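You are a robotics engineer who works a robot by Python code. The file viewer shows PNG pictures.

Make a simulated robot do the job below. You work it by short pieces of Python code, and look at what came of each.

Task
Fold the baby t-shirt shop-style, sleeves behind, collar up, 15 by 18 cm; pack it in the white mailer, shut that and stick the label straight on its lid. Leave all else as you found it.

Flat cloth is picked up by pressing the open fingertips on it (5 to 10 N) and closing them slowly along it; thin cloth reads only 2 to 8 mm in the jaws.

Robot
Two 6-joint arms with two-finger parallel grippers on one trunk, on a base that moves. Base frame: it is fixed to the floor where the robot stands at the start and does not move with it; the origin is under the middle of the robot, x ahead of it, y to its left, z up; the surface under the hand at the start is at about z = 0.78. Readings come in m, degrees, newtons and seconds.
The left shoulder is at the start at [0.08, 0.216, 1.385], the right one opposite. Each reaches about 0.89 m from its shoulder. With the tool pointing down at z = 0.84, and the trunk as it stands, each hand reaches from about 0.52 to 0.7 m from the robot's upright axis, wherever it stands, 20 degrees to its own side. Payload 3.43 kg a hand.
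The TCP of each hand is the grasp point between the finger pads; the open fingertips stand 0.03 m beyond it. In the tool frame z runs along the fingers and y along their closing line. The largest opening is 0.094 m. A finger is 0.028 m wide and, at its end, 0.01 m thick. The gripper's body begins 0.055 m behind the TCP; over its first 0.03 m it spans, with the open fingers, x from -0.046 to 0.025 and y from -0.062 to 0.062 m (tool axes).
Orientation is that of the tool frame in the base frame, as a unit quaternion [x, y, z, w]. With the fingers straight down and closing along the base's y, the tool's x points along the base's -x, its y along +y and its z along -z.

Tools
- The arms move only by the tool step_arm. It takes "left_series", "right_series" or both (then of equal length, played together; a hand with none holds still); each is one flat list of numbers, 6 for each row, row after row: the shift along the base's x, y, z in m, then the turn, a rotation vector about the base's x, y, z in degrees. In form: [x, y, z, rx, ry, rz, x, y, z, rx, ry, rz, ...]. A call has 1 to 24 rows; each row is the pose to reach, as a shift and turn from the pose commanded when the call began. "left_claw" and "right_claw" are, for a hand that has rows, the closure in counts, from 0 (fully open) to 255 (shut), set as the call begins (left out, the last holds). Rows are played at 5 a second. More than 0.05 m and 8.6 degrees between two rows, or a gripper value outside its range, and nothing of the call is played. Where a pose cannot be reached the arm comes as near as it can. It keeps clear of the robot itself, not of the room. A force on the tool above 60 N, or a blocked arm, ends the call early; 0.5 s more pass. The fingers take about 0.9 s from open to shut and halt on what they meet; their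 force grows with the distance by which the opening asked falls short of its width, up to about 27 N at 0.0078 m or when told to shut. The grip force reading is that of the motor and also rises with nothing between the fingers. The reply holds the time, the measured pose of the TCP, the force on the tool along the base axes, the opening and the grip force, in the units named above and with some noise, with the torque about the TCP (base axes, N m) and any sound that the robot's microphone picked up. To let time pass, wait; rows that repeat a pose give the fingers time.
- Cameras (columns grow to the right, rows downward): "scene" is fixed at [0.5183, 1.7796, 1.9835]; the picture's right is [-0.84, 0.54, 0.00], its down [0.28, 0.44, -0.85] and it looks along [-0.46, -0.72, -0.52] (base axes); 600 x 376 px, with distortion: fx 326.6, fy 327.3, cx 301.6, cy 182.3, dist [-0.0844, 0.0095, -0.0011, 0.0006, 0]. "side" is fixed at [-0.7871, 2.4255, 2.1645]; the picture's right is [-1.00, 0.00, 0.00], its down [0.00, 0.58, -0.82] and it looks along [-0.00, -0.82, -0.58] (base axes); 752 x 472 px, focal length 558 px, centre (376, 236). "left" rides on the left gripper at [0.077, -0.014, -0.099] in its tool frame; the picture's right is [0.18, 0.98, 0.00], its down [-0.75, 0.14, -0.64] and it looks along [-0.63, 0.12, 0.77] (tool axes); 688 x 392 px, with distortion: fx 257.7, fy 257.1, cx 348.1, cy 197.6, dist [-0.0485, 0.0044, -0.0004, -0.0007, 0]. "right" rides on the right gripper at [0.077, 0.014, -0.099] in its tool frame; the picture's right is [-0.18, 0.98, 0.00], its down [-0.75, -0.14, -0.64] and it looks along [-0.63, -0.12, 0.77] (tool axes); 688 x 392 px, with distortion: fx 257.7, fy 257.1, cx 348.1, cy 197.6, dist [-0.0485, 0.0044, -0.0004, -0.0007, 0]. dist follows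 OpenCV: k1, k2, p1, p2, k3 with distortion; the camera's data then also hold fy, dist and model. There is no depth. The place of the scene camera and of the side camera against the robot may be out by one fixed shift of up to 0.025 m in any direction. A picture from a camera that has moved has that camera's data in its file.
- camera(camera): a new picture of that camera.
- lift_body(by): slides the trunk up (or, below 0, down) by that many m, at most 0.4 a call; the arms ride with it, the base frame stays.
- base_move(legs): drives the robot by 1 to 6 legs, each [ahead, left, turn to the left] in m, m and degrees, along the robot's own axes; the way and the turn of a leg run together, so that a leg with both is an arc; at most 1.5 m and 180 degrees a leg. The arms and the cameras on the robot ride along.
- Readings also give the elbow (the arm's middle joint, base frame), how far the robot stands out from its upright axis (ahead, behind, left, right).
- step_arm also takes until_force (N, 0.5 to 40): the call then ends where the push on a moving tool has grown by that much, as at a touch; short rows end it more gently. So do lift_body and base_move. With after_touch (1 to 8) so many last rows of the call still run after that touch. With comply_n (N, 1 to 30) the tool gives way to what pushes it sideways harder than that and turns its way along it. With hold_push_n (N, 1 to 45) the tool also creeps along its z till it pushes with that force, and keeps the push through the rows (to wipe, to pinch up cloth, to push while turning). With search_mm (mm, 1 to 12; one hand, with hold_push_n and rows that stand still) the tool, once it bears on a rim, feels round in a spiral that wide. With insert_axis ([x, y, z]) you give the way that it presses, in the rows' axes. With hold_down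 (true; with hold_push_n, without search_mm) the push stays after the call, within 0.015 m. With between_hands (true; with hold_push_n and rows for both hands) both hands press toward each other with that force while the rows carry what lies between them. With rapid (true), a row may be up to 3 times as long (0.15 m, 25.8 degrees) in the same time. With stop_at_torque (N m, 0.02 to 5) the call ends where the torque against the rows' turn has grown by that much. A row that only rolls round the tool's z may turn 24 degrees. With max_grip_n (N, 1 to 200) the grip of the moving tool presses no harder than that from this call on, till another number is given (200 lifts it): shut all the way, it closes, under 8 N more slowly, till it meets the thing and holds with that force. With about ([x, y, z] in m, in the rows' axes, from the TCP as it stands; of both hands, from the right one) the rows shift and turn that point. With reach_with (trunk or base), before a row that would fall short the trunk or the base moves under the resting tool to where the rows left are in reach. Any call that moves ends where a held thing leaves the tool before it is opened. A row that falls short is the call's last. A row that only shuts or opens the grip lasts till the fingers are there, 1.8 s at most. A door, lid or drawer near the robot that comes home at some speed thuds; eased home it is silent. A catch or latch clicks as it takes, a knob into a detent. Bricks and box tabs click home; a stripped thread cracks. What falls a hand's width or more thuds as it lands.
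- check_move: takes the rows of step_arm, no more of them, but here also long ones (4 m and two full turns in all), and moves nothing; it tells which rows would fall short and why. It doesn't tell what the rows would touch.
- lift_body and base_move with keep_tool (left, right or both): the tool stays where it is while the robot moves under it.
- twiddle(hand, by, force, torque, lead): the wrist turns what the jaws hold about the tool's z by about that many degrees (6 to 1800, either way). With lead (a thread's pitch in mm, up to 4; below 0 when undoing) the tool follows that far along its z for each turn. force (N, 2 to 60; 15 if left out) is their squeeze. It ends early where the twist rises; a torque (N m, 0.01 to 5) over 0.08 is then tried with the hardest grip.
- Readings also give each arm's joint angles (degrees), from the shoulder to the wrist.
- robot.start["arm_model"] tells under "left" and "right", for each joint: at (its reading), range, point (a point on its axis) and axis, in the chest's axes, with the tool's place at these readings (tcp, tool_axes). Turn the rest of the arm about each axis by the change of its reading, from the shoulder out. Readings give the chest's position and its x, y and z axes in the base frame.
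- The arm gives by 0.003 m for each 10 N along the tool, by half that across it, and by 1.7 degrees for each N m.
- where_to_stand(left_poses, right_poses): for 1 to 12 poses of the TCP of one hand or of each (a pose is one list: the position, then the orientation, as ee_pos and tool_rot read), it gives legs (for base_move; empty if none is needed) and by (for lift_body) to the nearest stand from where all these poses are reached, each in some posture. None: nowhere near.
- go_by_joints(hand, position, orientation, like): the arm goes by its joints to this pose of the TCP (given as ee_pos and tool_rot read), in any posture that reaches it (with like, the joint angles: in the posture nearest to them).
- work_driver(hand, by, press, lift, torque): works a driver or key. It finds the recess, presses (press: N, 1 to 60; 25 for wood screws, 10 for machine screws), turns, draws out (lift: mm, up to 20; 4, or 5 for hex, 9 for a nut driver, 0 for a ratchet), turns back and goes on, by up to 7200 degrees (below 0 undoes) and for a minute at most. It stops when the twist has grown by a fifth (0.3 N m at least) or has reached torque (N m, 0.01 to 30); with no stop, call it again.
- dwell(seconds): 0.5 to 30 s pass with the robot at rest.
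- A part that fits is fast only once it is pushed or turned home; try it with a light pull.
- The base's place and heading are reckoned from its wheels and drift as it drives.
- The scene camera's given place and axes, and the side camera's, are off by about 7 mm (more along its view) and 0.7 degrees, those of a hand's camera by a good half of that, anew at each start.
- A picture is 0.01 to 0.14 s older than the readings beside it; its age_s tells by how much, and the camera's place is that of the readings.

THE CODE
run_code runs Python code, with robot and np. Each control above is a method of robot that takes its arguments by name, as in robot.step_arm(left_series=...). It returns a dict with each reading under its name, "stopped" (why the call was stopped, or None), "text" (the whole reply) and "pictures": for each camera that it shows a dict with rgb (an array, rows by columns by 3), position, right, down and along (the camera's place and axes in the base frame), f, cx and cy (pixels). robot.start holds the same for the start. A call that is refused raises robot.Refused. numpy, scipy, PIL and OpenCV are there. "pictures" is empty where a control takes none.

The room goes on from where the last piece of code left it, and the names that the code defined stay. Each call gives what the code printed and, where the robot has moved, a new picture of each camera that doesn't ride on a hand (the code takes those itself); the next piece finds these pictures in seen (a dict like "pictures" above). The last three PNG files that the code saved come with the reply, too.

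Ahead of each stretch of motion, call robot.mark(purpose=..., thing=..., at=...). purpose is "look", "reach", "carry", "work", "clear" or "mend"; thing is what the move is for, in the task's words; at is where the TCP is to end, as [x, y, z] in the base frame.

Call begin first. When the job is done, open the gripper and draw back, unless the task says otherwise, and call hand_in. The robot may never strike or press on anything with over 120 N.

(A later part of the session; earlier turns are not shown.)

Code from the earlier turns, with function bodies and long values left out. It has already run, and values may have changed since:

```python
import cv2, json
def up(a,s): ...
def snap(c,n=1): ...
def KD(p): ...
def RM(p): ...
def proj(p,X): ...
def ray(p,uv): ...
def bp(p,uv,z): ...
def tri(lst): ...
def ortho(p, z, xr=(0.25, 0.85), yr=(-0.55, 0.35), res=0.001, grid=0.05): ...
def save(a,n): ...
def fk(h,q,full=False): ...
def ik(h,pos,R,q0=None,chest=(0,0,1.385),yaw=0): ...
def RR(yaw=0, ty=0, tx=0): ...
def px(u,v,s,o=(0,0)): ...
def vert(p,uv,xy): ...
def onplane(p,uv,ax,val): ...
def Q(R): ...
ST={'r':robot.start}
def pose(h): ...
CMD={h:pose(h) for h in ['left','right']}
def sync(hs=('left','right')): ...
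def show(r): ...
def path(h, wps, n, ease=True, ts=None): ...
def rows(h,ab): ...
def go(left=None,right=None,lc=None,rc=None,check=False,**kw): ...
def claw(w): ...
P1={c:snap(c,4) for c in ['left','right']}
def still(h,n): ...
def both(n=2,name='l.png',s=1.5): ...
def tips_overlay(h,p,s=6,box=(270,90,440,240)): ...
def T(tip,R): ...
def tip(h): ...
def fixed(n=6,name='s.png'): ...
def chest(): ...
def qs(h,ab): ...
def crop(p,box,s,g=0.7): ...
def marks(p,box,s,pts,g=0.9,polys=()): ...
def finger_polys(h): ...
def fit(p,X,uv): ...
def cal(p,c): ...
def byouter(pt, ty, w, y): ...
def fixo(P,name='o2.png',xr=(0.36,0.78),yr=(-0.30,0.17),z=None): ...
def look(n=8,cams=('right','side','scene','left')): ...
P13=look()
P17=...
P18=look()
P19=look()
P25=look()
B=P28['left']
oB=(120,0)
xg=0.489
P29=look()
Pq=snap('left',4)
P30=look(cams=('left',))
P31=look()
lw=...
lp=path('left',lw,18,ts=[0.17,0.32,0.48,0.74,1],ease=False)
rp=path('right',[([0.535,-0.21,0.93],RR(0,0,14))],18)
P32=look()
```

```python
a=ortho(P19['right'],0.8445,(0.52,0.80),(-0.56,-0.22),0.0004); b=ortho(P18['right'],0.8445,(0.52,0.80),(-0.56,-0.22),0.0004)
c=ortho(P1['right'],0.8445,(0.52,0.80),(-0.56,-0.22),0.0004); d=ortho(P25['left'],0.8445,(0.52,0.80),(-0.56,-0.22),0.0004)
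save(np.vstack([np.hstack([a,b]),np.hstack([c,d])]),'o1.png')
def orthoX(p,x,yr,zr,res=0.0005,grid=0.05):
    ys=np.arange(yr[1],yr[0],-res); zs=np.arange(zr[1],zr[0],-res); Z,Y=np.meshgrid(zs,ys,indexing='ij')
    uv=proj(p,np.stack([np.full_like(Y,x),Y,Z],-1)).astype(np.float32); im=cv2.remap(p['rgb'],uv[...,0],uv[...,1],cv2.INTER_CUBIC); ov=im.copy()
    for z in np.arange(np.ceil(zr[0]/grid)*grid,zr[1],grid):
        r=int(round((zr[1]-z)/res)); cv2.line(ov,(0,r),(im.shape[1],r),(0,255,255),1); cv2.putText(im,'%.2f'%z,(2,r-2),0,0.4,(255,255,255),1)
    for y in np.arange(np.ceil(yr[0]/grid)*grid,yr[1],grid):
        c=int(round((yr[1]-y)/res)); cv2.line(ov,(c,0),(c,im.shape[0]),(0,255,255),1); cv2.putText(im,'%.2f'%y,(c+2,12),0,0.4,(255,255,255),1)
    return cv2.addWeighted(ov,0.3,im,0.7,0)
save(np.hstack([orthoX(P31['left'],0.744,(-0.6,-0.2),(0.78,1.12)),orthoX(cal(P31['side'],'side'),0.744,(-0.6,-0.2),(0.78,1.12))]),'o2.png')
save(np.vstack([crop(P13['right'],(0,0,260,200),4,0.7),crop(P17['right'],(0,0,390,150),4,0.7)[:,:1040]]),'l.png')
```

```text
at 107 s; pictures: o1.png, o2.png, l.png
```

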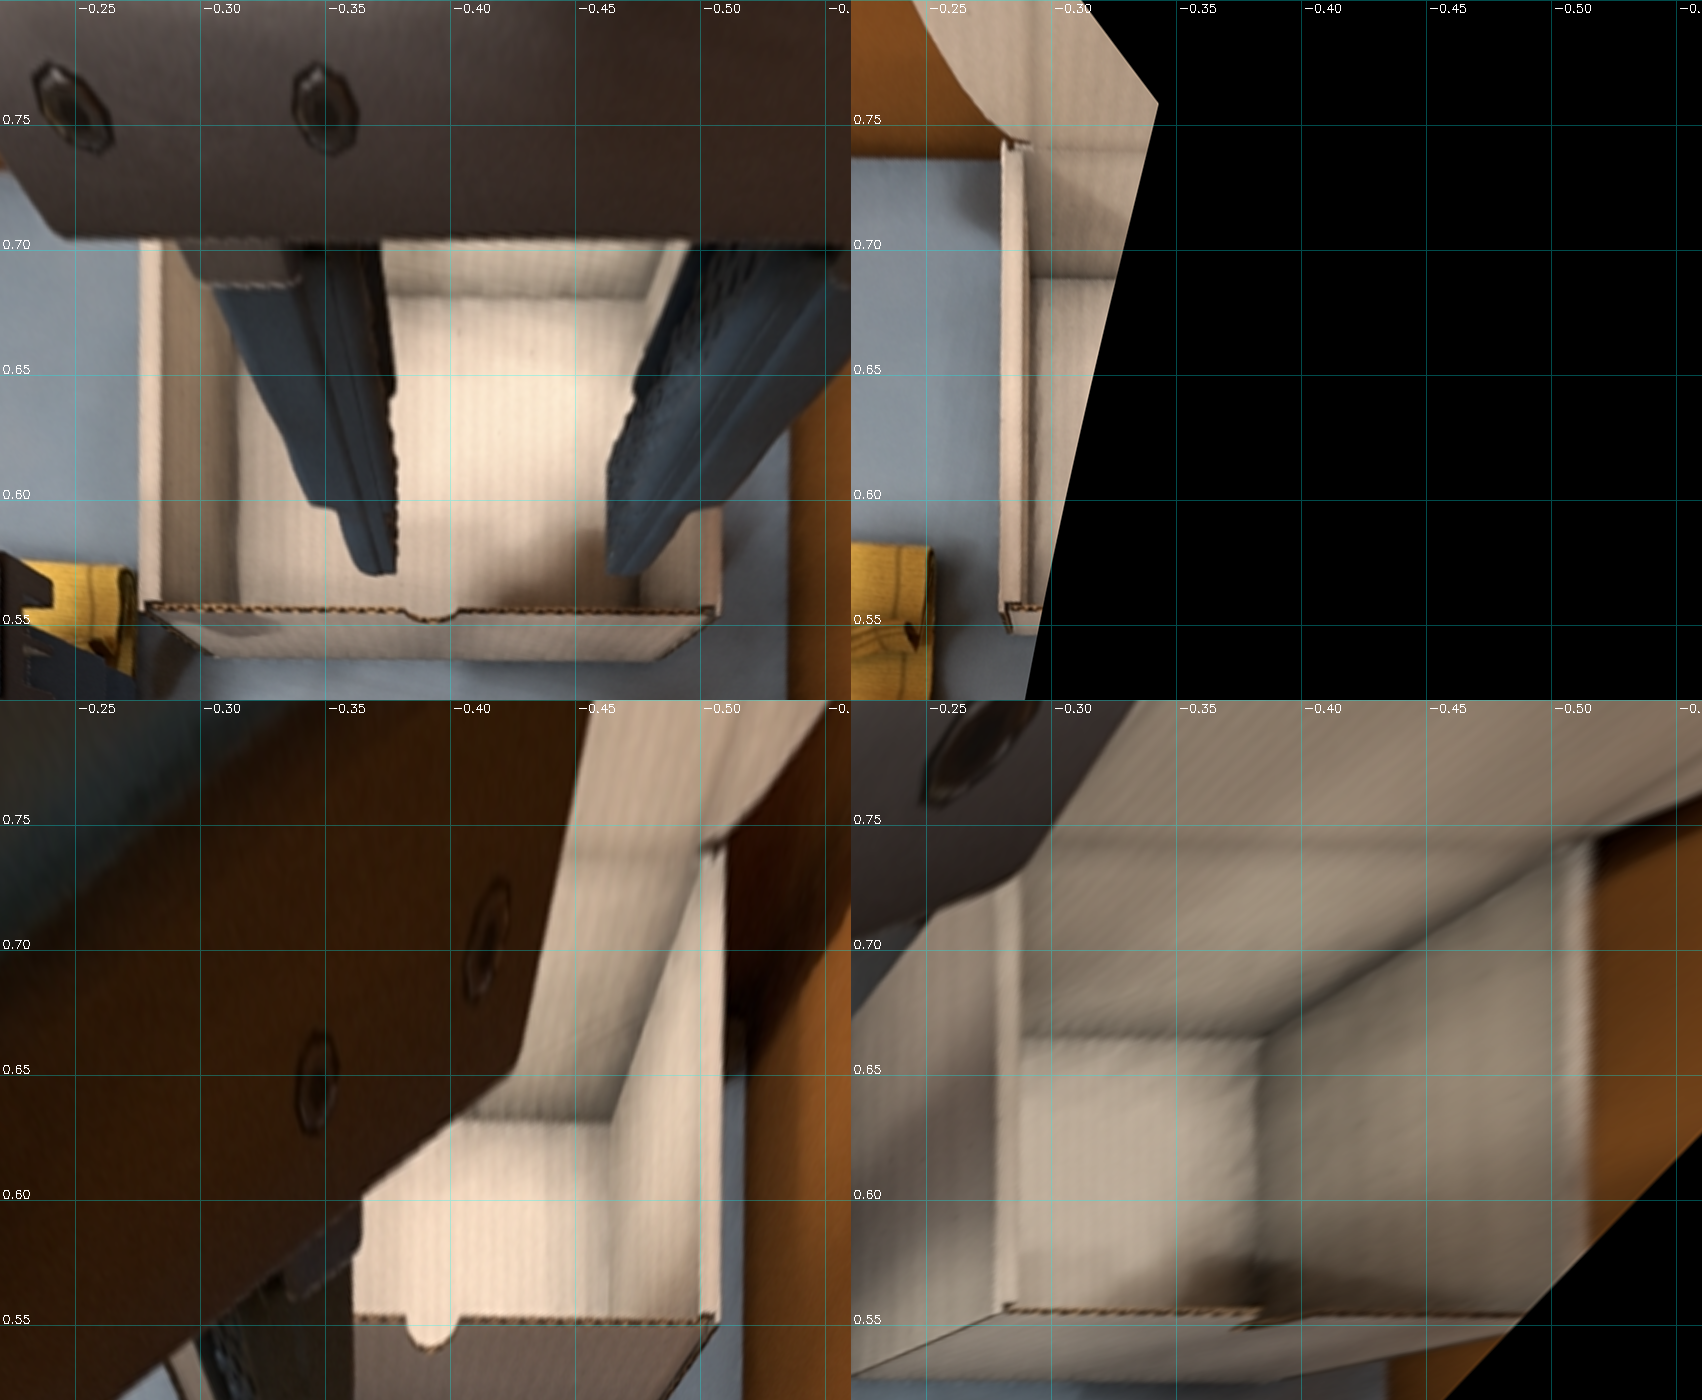

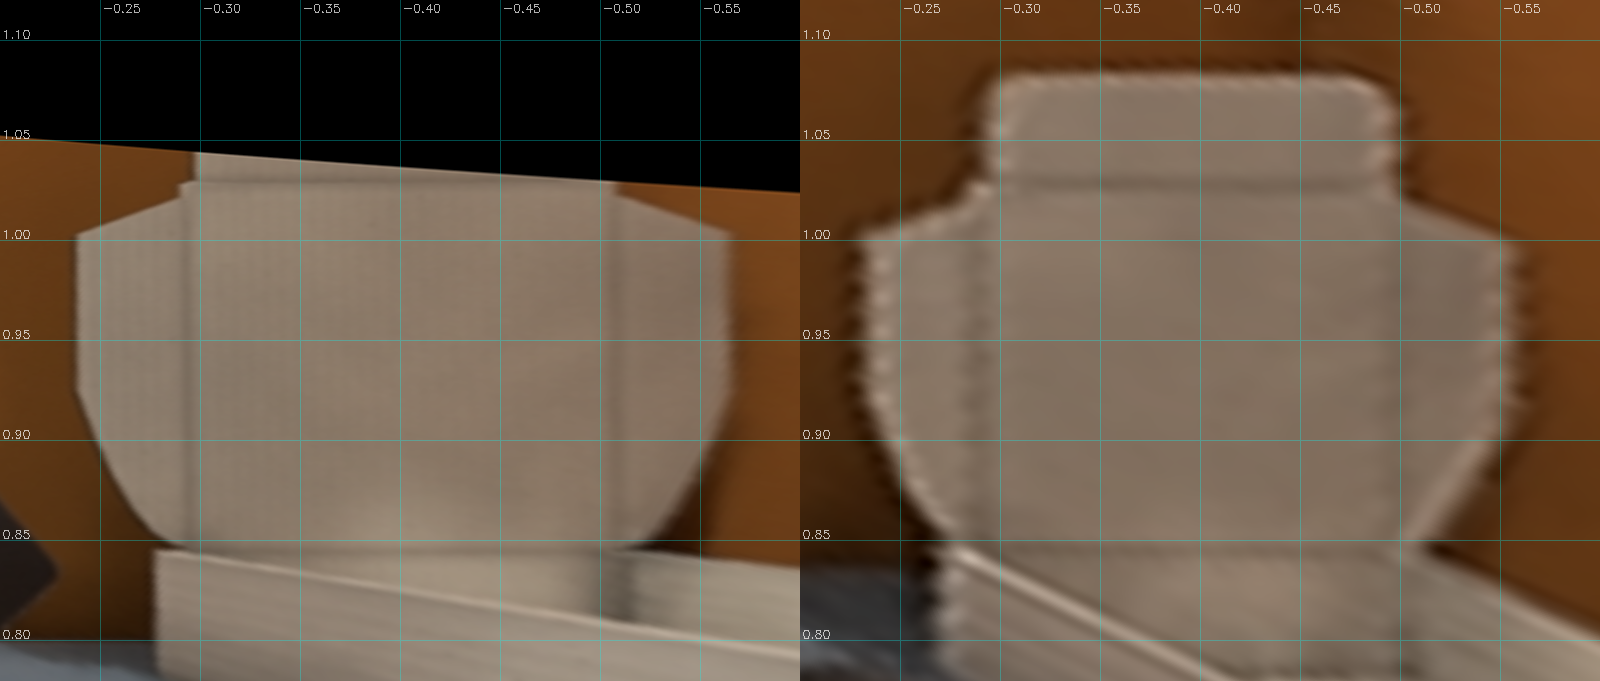

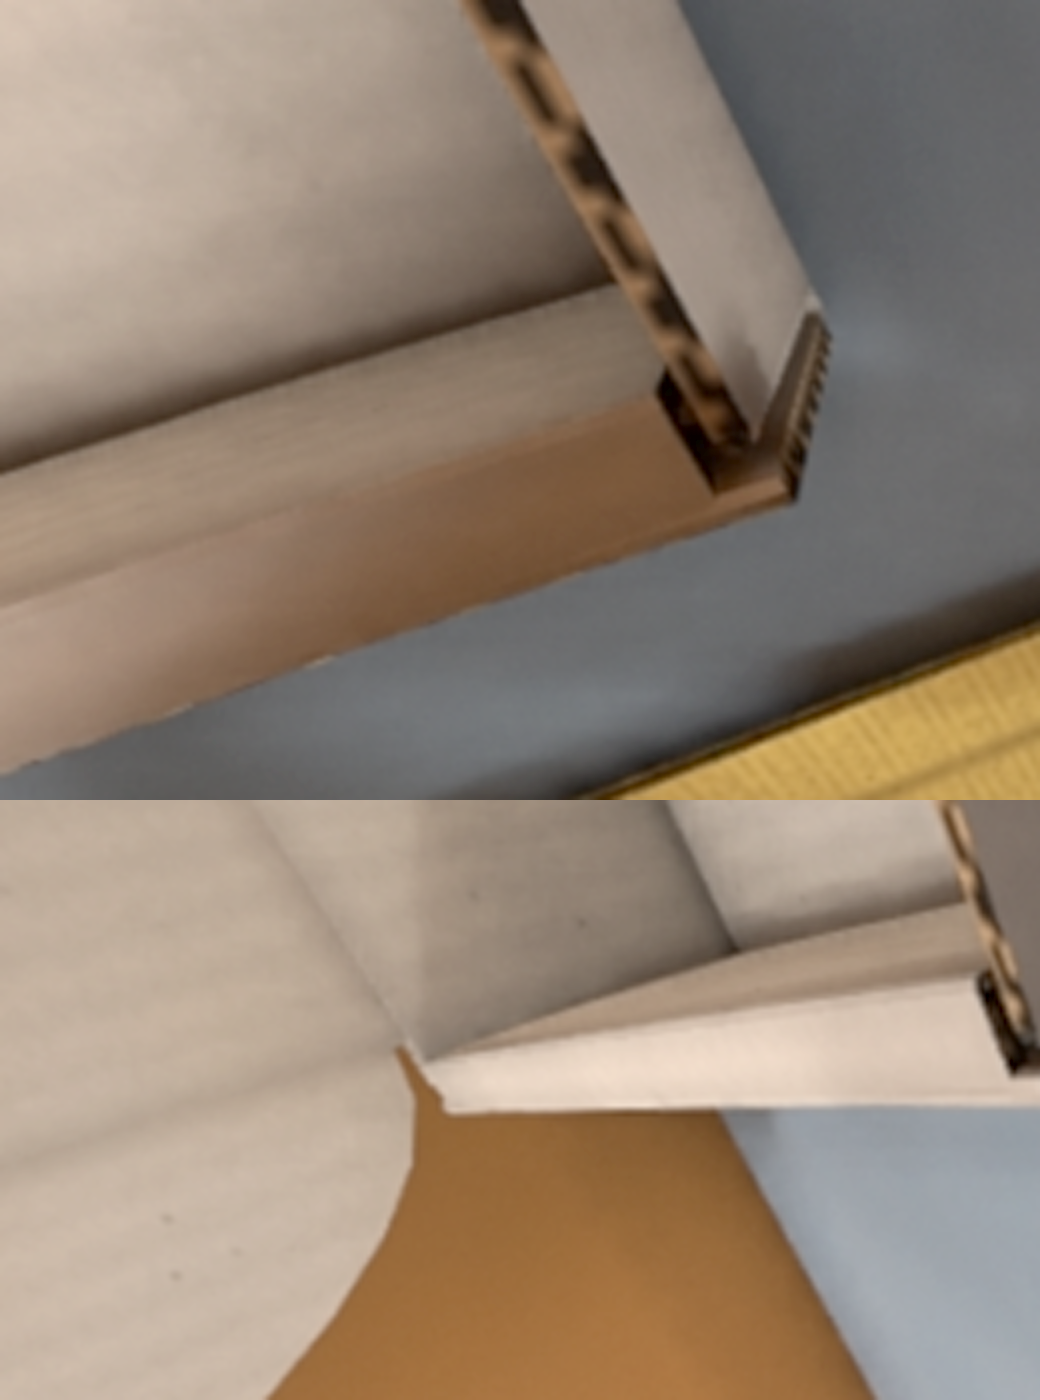

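```python
robot.mark(purpose='reach',thing='folded end of the baby t-shirt',at=[0.533,-0.084,0.815])
Rg=RR(-2,0,6.5)
rw=[T([0.533,-0.105,0.845],RR(-2,0,8)),T([0.533,-0.0815,0.820],Rg),T([0.533,-0.081,0.802],Rg)]
rp=path('right',rw,10); print(qs('right',rp))
r=go(None,rp,rc=claw(0.035))
P33=look()
save(tips_overlay('right',P33['right'],4,box=(220,20,520,250)),'o1.png')
```

```text
[(-96, 90, 0.0), (-95, 88, 0.0), (-93, 86, 0.0), (-91, 82, 0.0), (-88, 78, 0.0), (-86, 73, 0.0), (-83, 67, 0.0), (-80, 62, 0.0), (-77, 58, 0.0), (-74, 54, 0.0)]
t 109.0 stopped: None chest [0.0597, -0.17, 1.4547]
  left [0.4542 0.1106 0.9418] z-axis [-0.002  0.005 -1.   ] y-axis [0.765 0.644 0.002] F [0.1, 1.5, 0.9] w 0.0198 g 0.1 q [11.3, -4.7, 0.0, 111.5, -0.3, -106.9, -61.5]
  right [ 0.5324 -0.0847  0.8327] z-axis [ 0.008  0.112 -0.994] y-axis [0.032 0.993 0.112] F [-0.2, 0.6, 2.3] w 0.0346 g 0.1 q [-35.3, 23.0, 0.0, 55.6, 5.1, -74.6, 36.1]
  > right joints allow a turn about the tool's z of: [130.0, -200.0]
at 109 s; pictures: scene, side, l.png, o1.png
```

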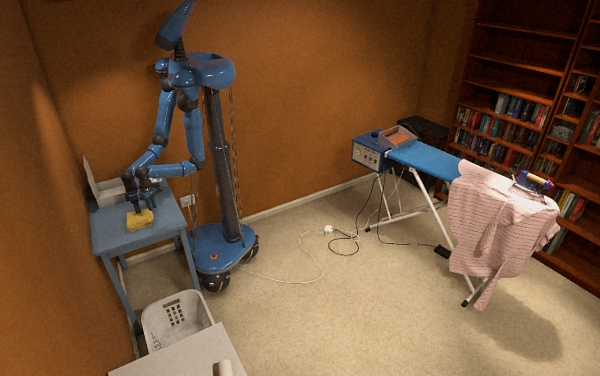

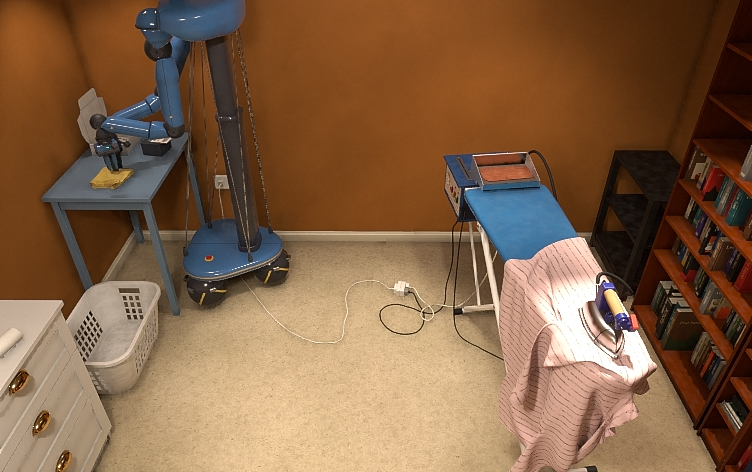

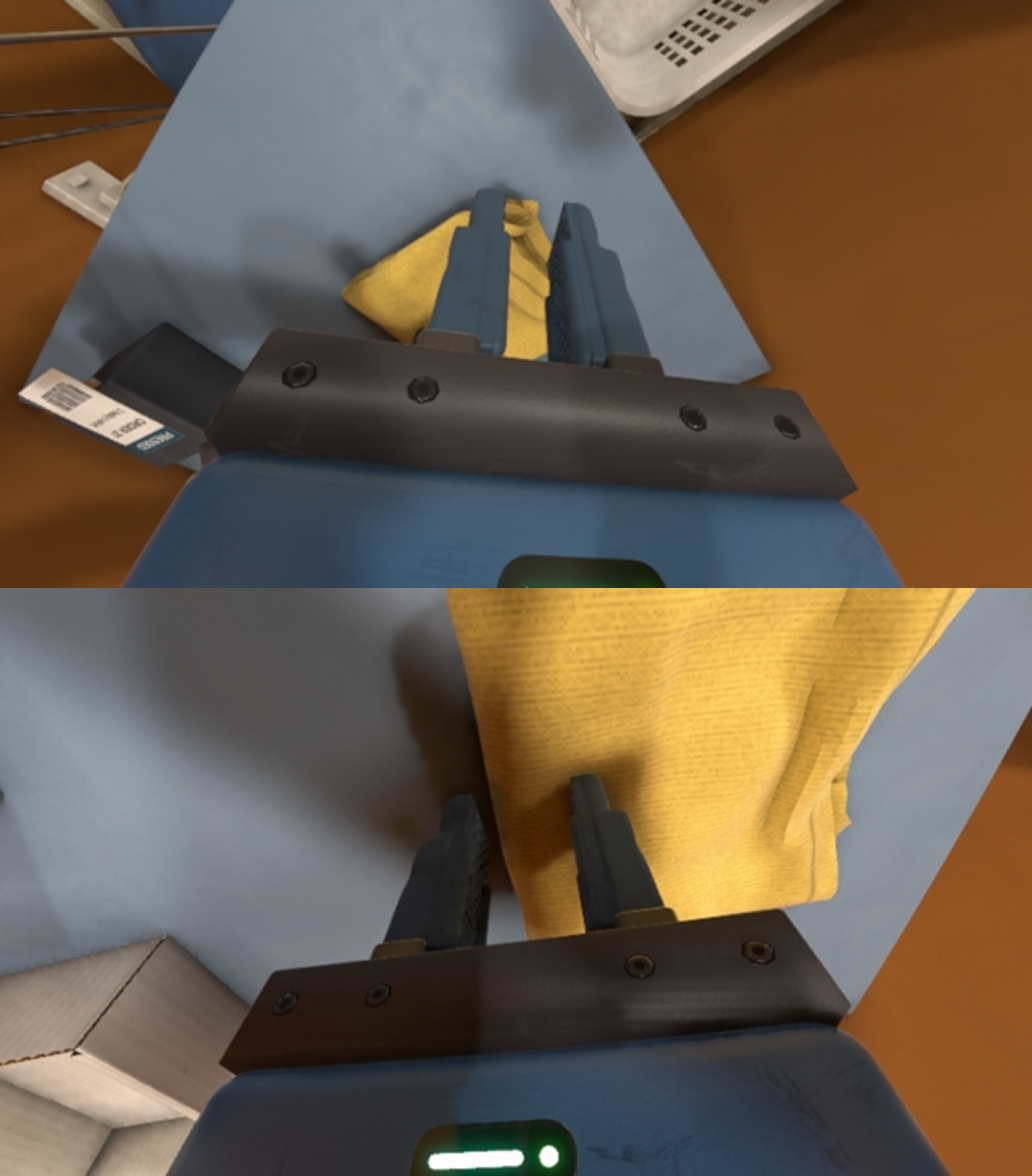

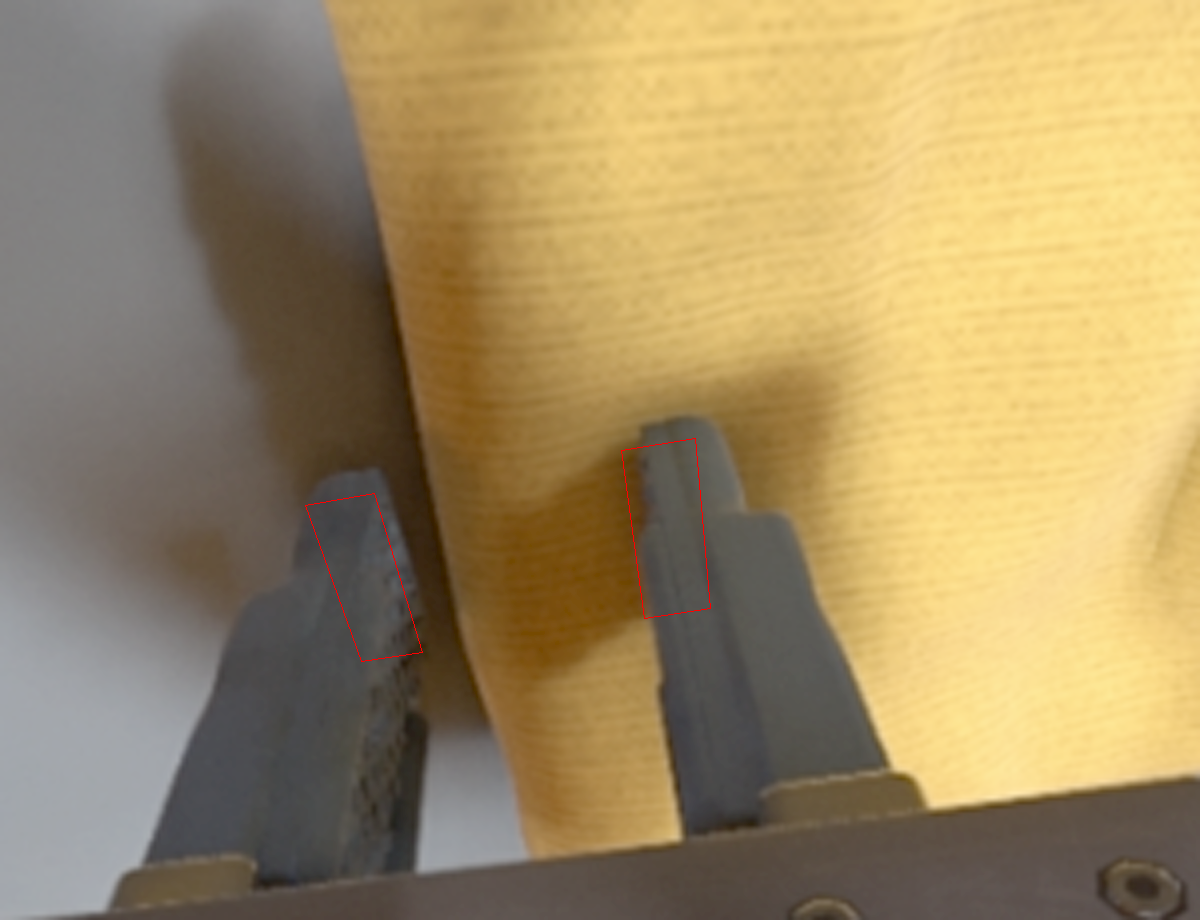

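```python
rp=[T([0.533,-0.080,0.797],Rg),T([0.533,-0.079,0.792],Rg),T([0.533,-0.079,0.788],Rg)]+[T([0.533,-0.079,0.787],Rg)]*4
r=go(None,rp,hold_push_n=8)
Pq=snap('right',4)
if r['right_wrist_force'][2]>4.5:
    robot.mark(purpose='work',thing='pinch the folded end of the baby t-shirt',at=list(CMD['right'][0]))
    r=go(None,still('right',6),rc=255,hold_push_n=8,max_grip_n=7.5)
P34=look(); _=fixed()
save(np.hstack([crop(Pq,(220,0,500,240),3,0.8),crop(P34['right'],(220,0,500,240),3,0.8)]),'o1.png')
```

```text
t 110.7 stopped: None chest [0.0594, -0.1701, 1.4547]
  left [0.454  0.1105 0.9419] z-axis [-0.002  0.005 -1.   ] y-axis [0.765 0.644 0.002] F [0.2, 1.4, 0.9] w 0.0198 g 0.1 q [11.3, -4.7, 0.0, 111.5, -0.3, -106.9, -61.5]
  right [ 0.5326 -0.0832  0.8183] z-axis [ 0.008  0.112 -0.994] y-axis [0.032 0.993 0.112] F [0.0, 0.4, 5.7] w 0.0346 g 0.1 q [-35.4, 24.5, 0.0, 50.5, 5.3, -71.0, 35.9]
  > right joints allow a turn about the tool's z of: [130.0, -200.0]
  (sync right )
t 114.3 stopped: None chest [0.0587, -0.1701, 1.4547]
  left [0.4536 0.1105 0.9421] z-axis [-0.002  0.005 -1.   ] y-axis [0.765 0.644 0.002] F [0.3, 1.5, 0.9] w 0.0198 g 0.1 q [11.3, -4.7, 0.0, 111.5, -0.3, -106.9, -61.5]
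  right [ 0.533  -0.0807  0.8169] z-axis [ 0.004  0.116 -0.993] y-axis [0.03  0.993 0.116] F [-0.8, 1.6, 7.7] w 0.009 g 5.5 q [-35.5, 25.1, 0.0, 49.1, 5.6, -70.2, 35.5]
  > right joints allow a turn about the tool's z of: [130.0, -200.0]
  (sync right )
at 114 s; pictures: scene, side, l.png, s.png, o1.png
```

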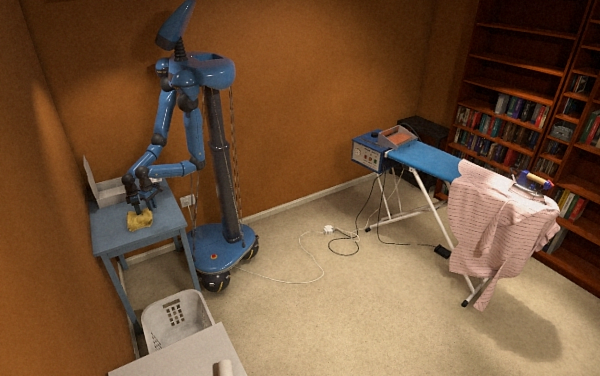

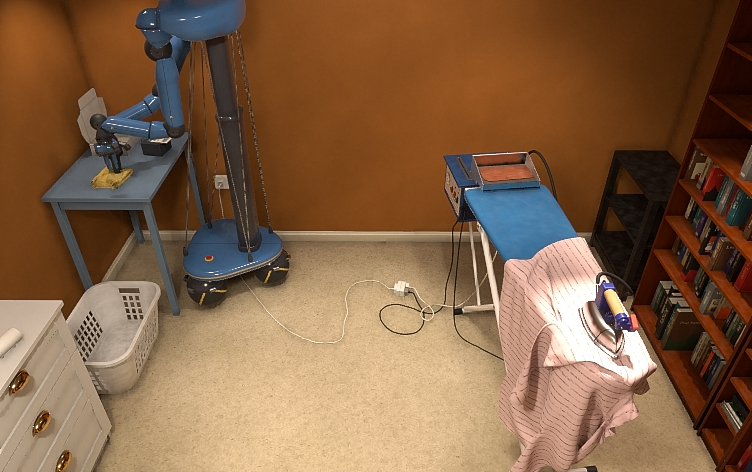

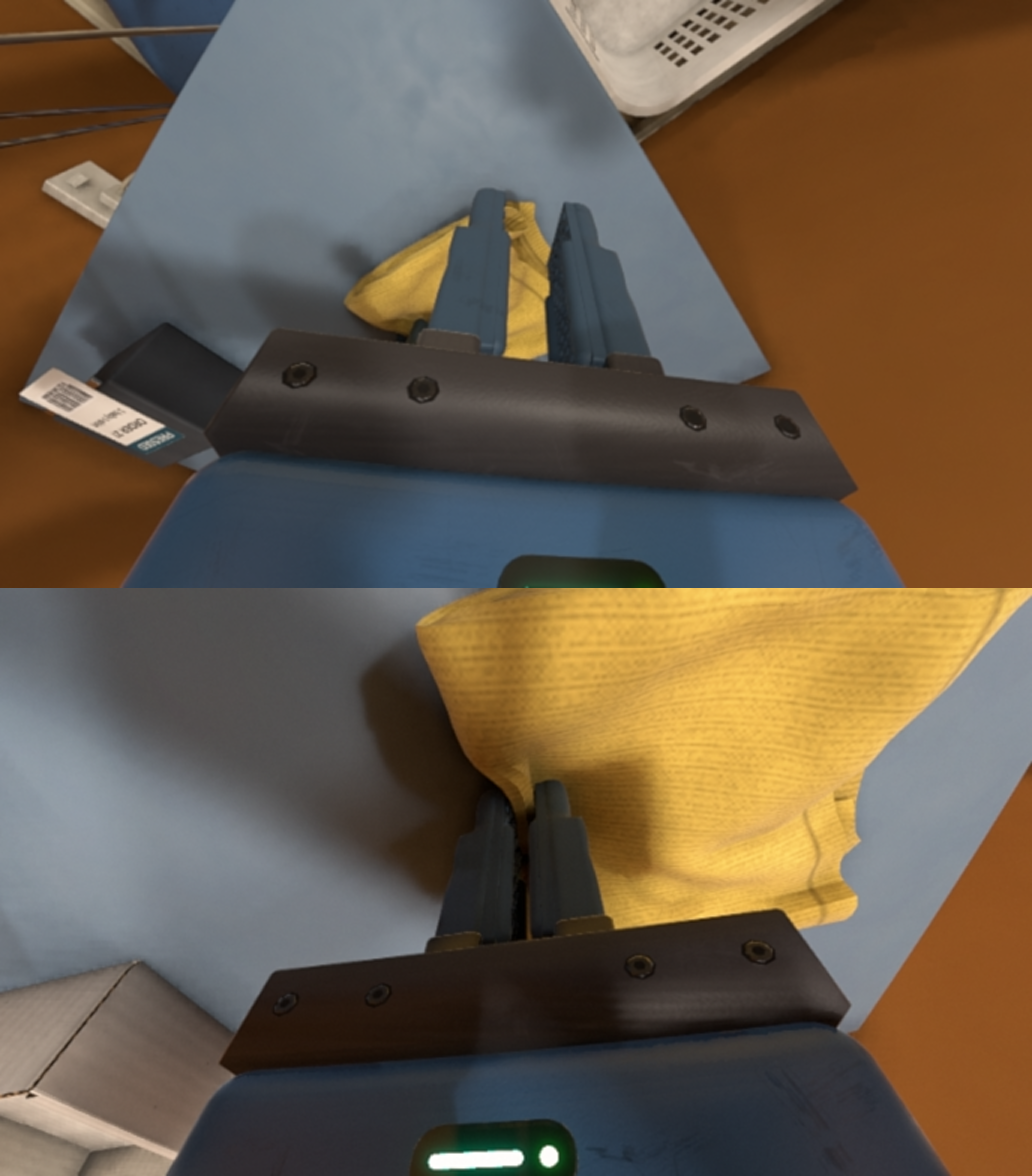

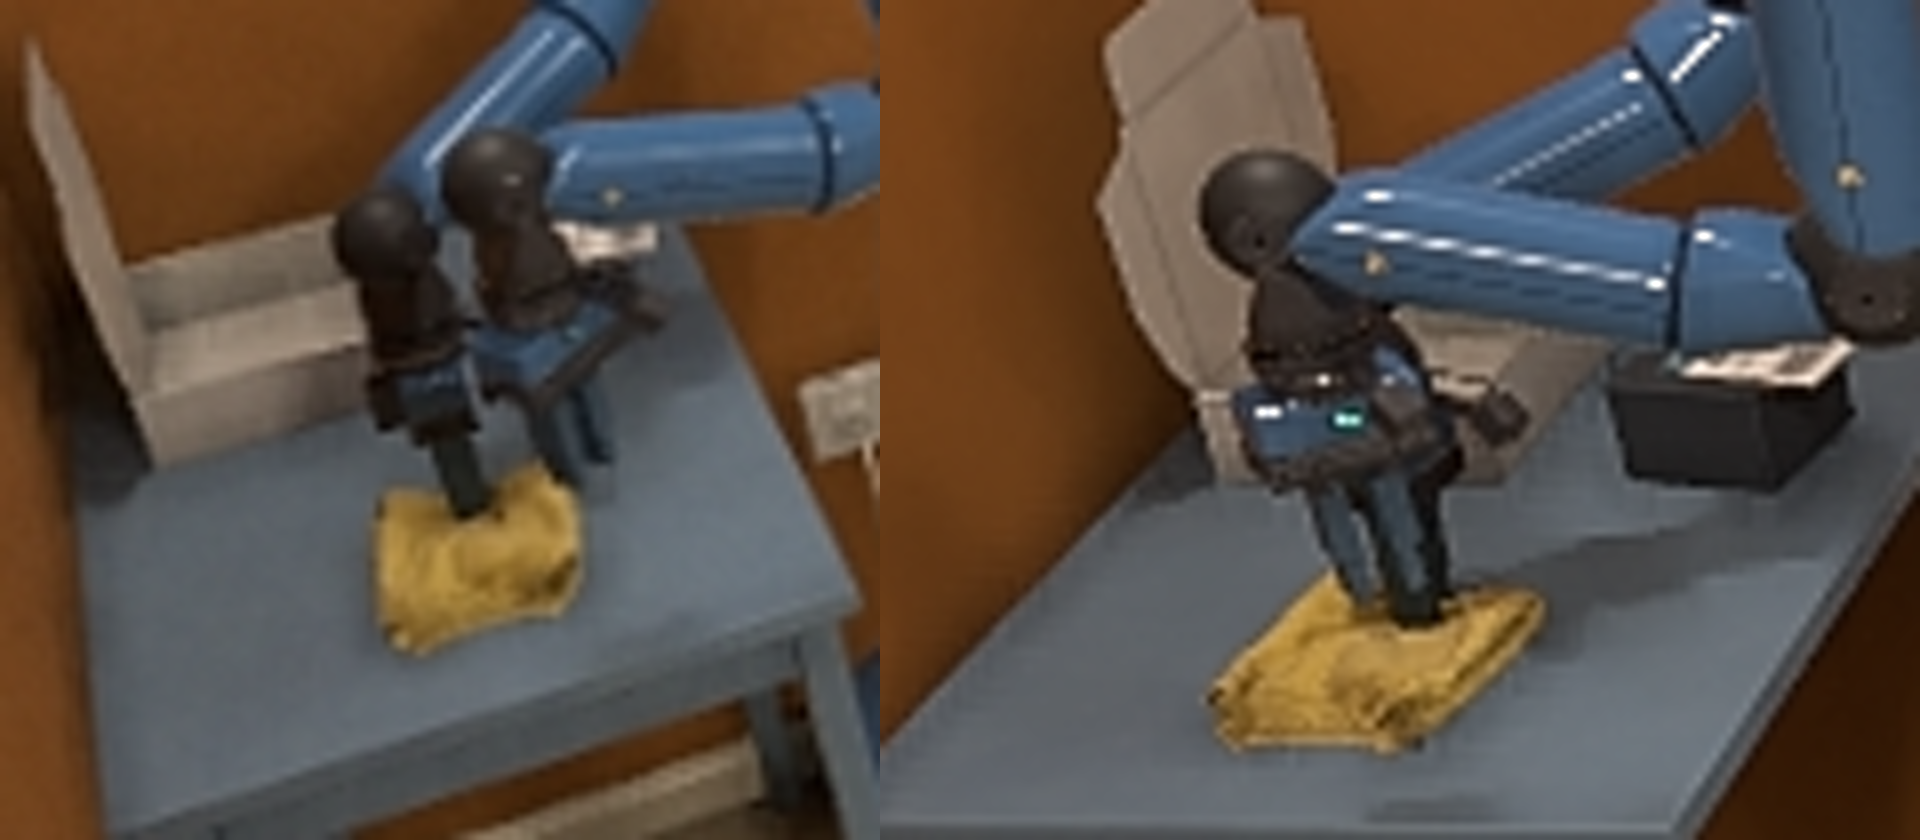

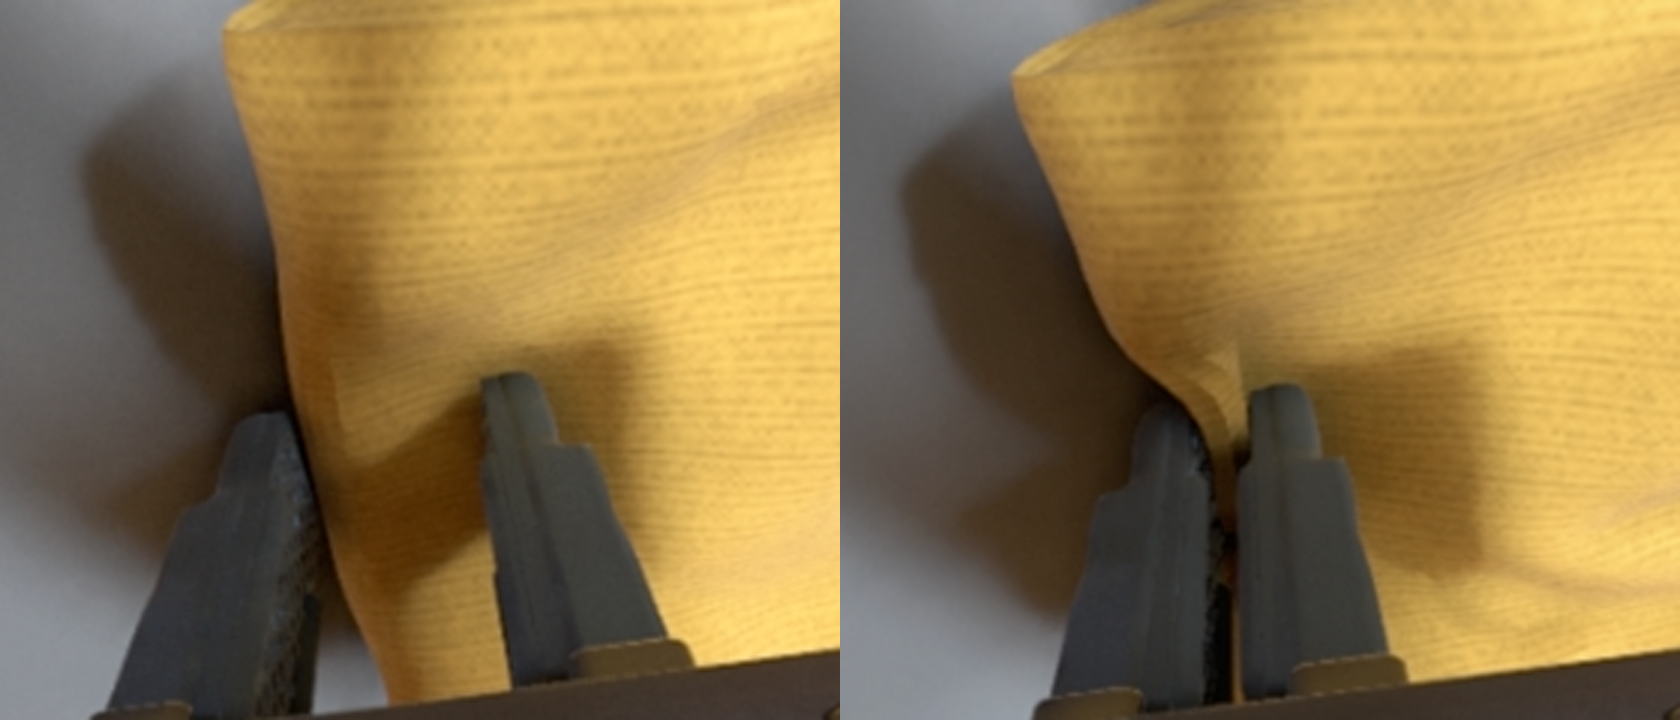

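```python
robot.mark(purpose='carry',thing='folded baby t-shirt into the white mailer',at=[0.646,-0.335,0.83])
rw=[T([0.534,-0.074,0.815],RR(-2,0,7)),T([0.545,-0.070,0.875],RR(-2,-1,5)),T([0.572,-0.095,0.935],RR(-1,-3,2)),T([0.60,-0.135,0.965],RR(0,-5,0))]
rp=path('right',rw,14); print(qs('right',rp))
if all(e<1 for _,_,e in qs('right',rp)):
    r=go(None,rp,rc=255,max_grip_n=22)
    P35=look(); _=fixed()
```

```text
[(-72, 51, 0.0), (-75, 55, 0.0), (-78, 58, 0.0), (-81, 62, 0.0), (-84, 65, 0.0), (-87, 67, 0.0), (-91, 70, 0.0), (-94, 73, 0.0), (-96, 75, 0.0), (-98, 76, 0.0), (-100, 78, 0.0), (-101, 79, 0.0), (-101, 80, 0.0), (-102, 80, 0.0)]
t 117.6 stopped: None chest [0.0598, -0.17, 1.4547]
  left [0.4543 0.1105 0.9418] z-axis [-0.002  0.005 -1.   ] y-axis [0.765 0.644 0.002] F [-0.4, 0.7, 0.7] w 0.0198 g 0.0 q [11.3, -4.7, 0.0, 111.5, -0.3, -106.9, -61.5]
  right [ 0.5968 -0.1365  0.9909] z-axis [ 0.084 -0.002 -0.996] y-axis [ 0.006  1.    -0.002] F [0.6, 2.0, -1.2] w 0.0053 g 25.6 q [-29.5, 25.6, 0.0, 80.3, -2.6, -101.8, 29.3]
  > right joints allow a turn about the tool's z of: [140.0, -200.0]
at 119 s; pictures: scene, side, l.png, s.png
```

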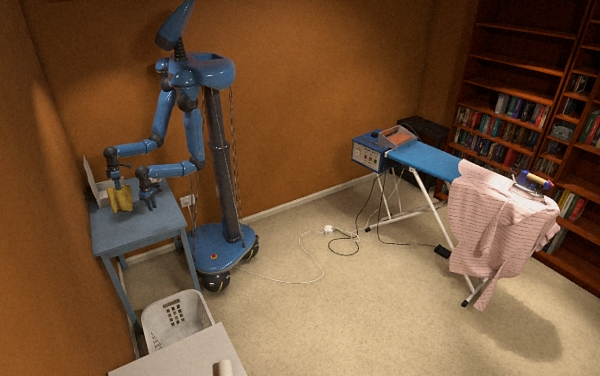

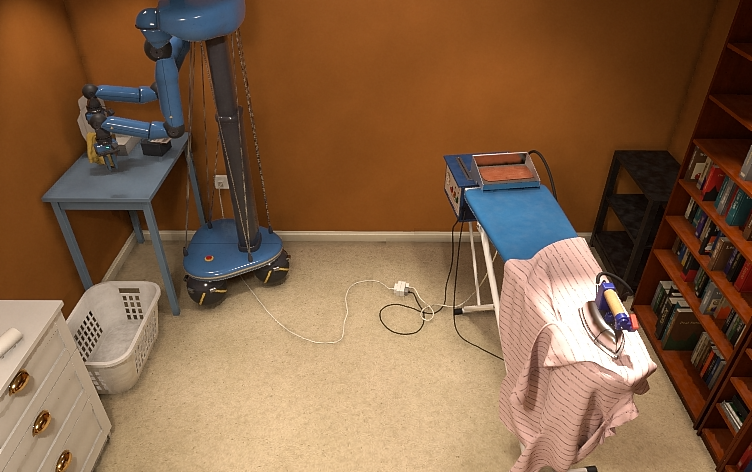

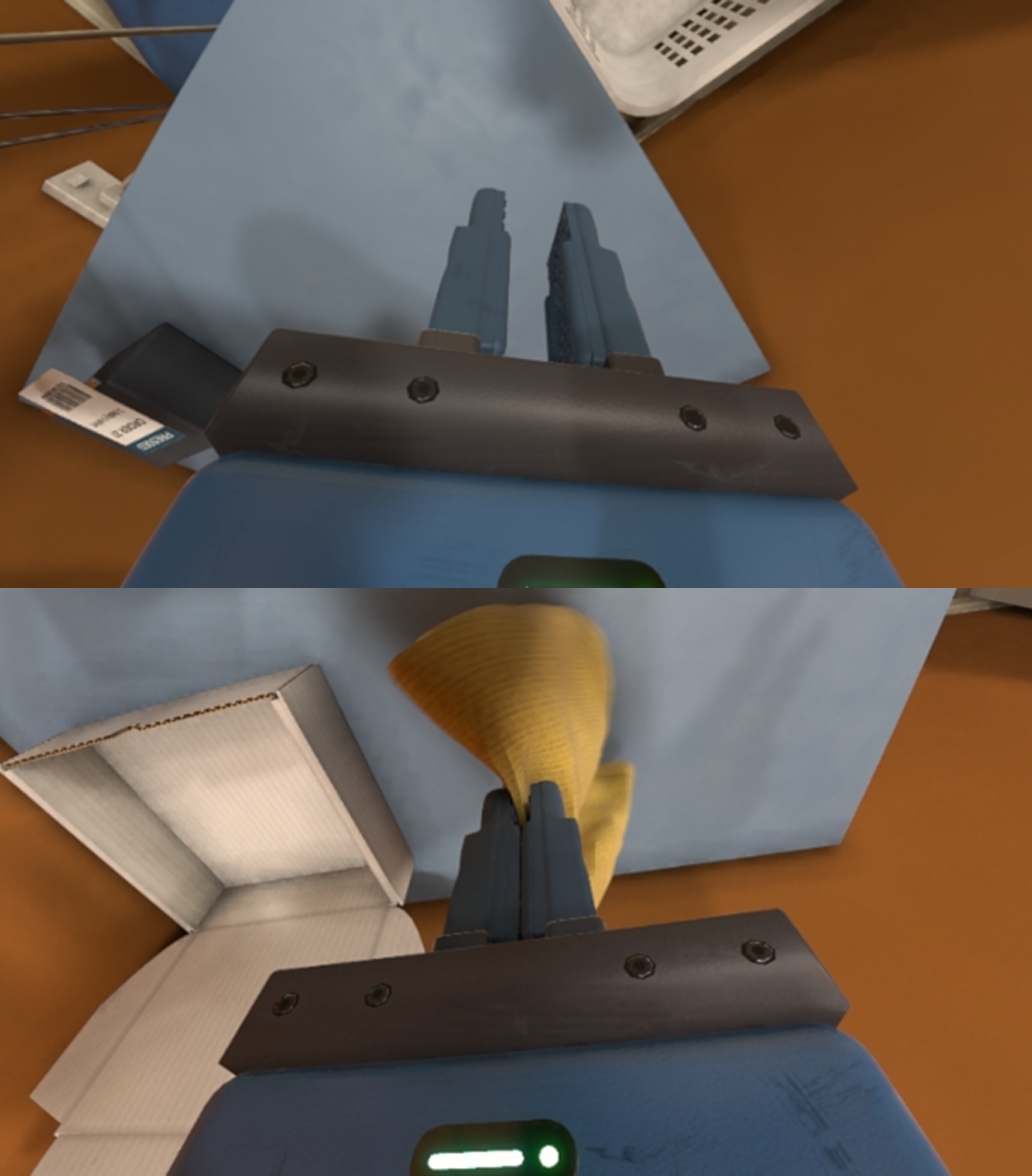

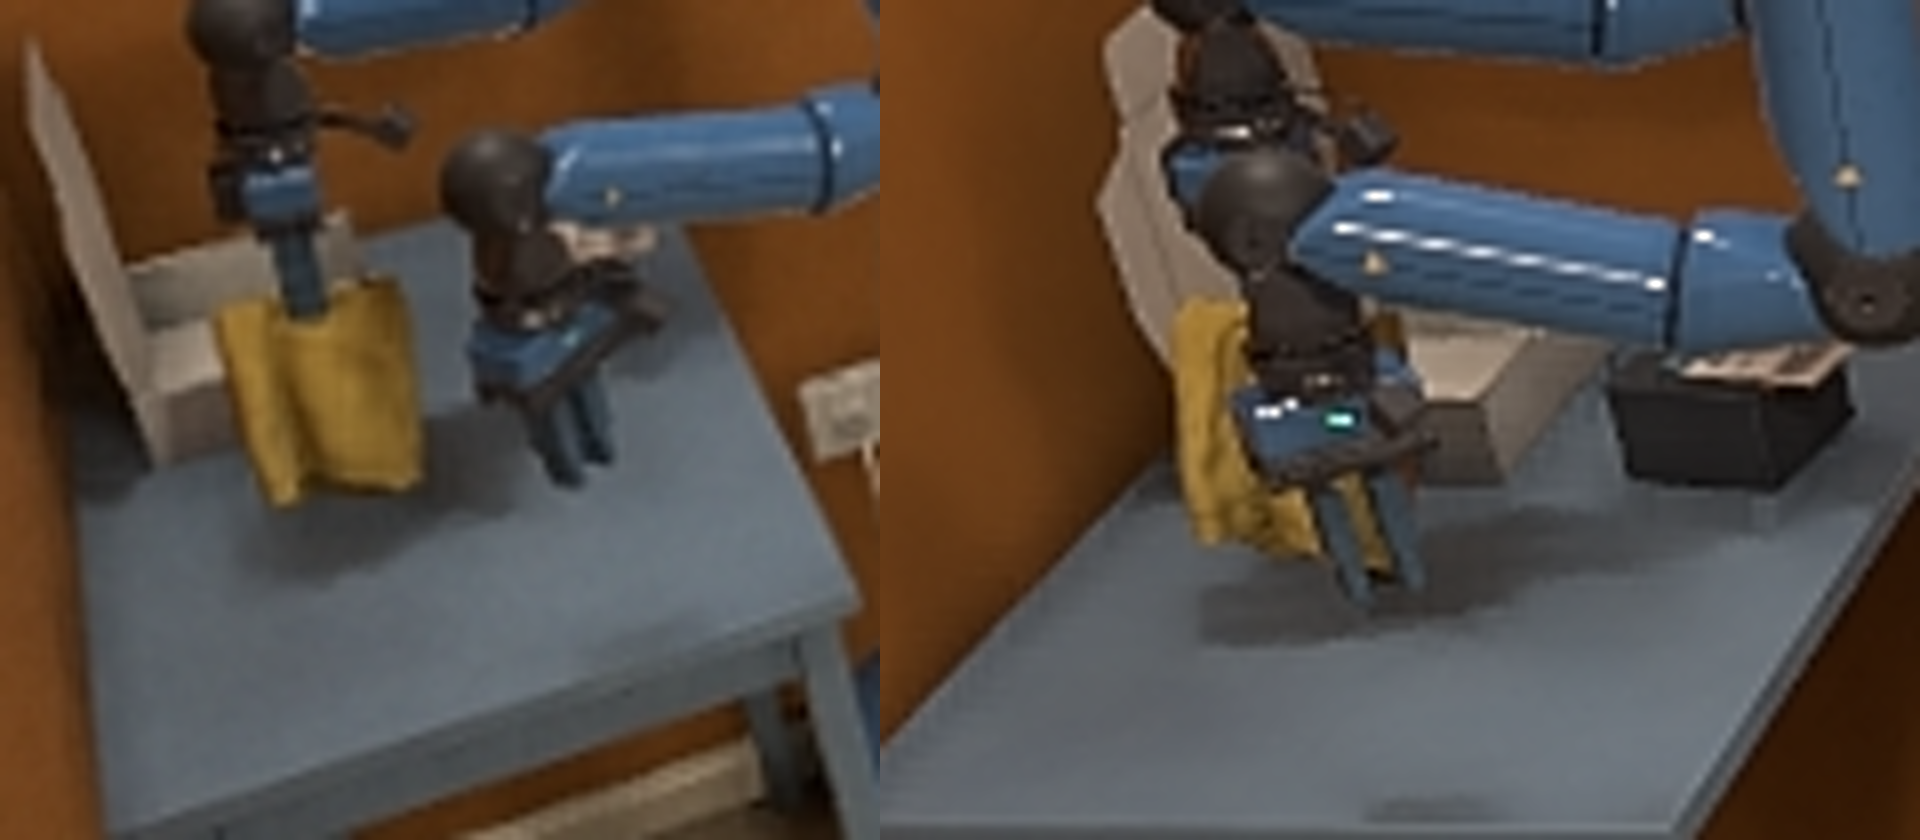

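```python
P36={c:snap(c,10) for c in ['right','scene','side']}
C=cal(P36['scene'],'scene'); S=cal(P36['side'],'side')
for n,uv in [('far top',(218,308)),('near top',(402,282)),('far bottom',(285,505)),('near bottom',(418,490)),('mid bottom',(350,488))]:
    print(n,[onplane(C,px(*uv,8,(80,150)),1,y).round(3).tolist() for y in (-0.10,-0.135,-0.17)])
save(np.hstack([crop(C,(100,175,145,220),16,0.8),crop(S,(80,125,125,170),16,0.8)]),'s.png')
save(up(P36['right']['rgb'],2),'l.png')
for cz in (1.4547,1.505):
  for ty in (0,-5,-10):
    print(cz,ty,[(lambda q,e:(int(q[5]),round(e,1)))(*ik('right',*T([0.646,y,z],RR(0,ty)),ST['r']['right_joint angles'],(0.06,-0.17,cz))) for y,z in [(-0.25,1.025),(-0.35,1.025),(-0.46,1.02),(-0.46,0.96),(-0.335,0.80)]])
```

```text
far top [[0.652, -0.1, 0.996], [0.655, -0.135, 0.978], [0.657, -0.17, 0.959]]
near top [[0.53, -0.1, 0.978], [0.53, -0.135, 0.959], [0.53, -0.17, 0.941]]
far bottom [[0.655, -0.1, 0.822], [0.658, -0.135, 0.801], [0.66, -0.17, 0.779]]
near bottom [[0.564, -0.1, 0.802], [0.565, -0.135, 0.78], [0.566, -0.17, 0.758]]
mid bottom [[0.609, -0.1, 0.821], [0.611, -0.135, 0.799], [0.612, -0.17, 0.778]]
1.4547 0 [(-114, 0.0), (-114, 3.6), (-114, 0.0), (-105, 0.0), (-73, 0.0)]
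1.4547 -5 [(-111, 0.0), (-112, 0.0), (-111, 0.0), (-102, 0.0), (-71, 0.0)]
1.4547 -10 [(-108, 0.0), (-109, 0.0), (-108, 0.0), (-98, 0.0), (-68, 0.0)]
1.505 0 [(-106, 0.0), (-108, 0.0), (-106, 0.0), (-96, 0.0), (-52, 7.1)]
1.505 -5 [(-103, 0.0), (-104, 0.0), (-103, 0.0), (-93, 0.0), (-55, 0.0)]
1.505 -10 [(-99, 0.0), (-101, 0.0), (-100, 0.0), (-89, 0.0), (-55, 0.0)]
at 119 s; pictures: s.png, l.png
```

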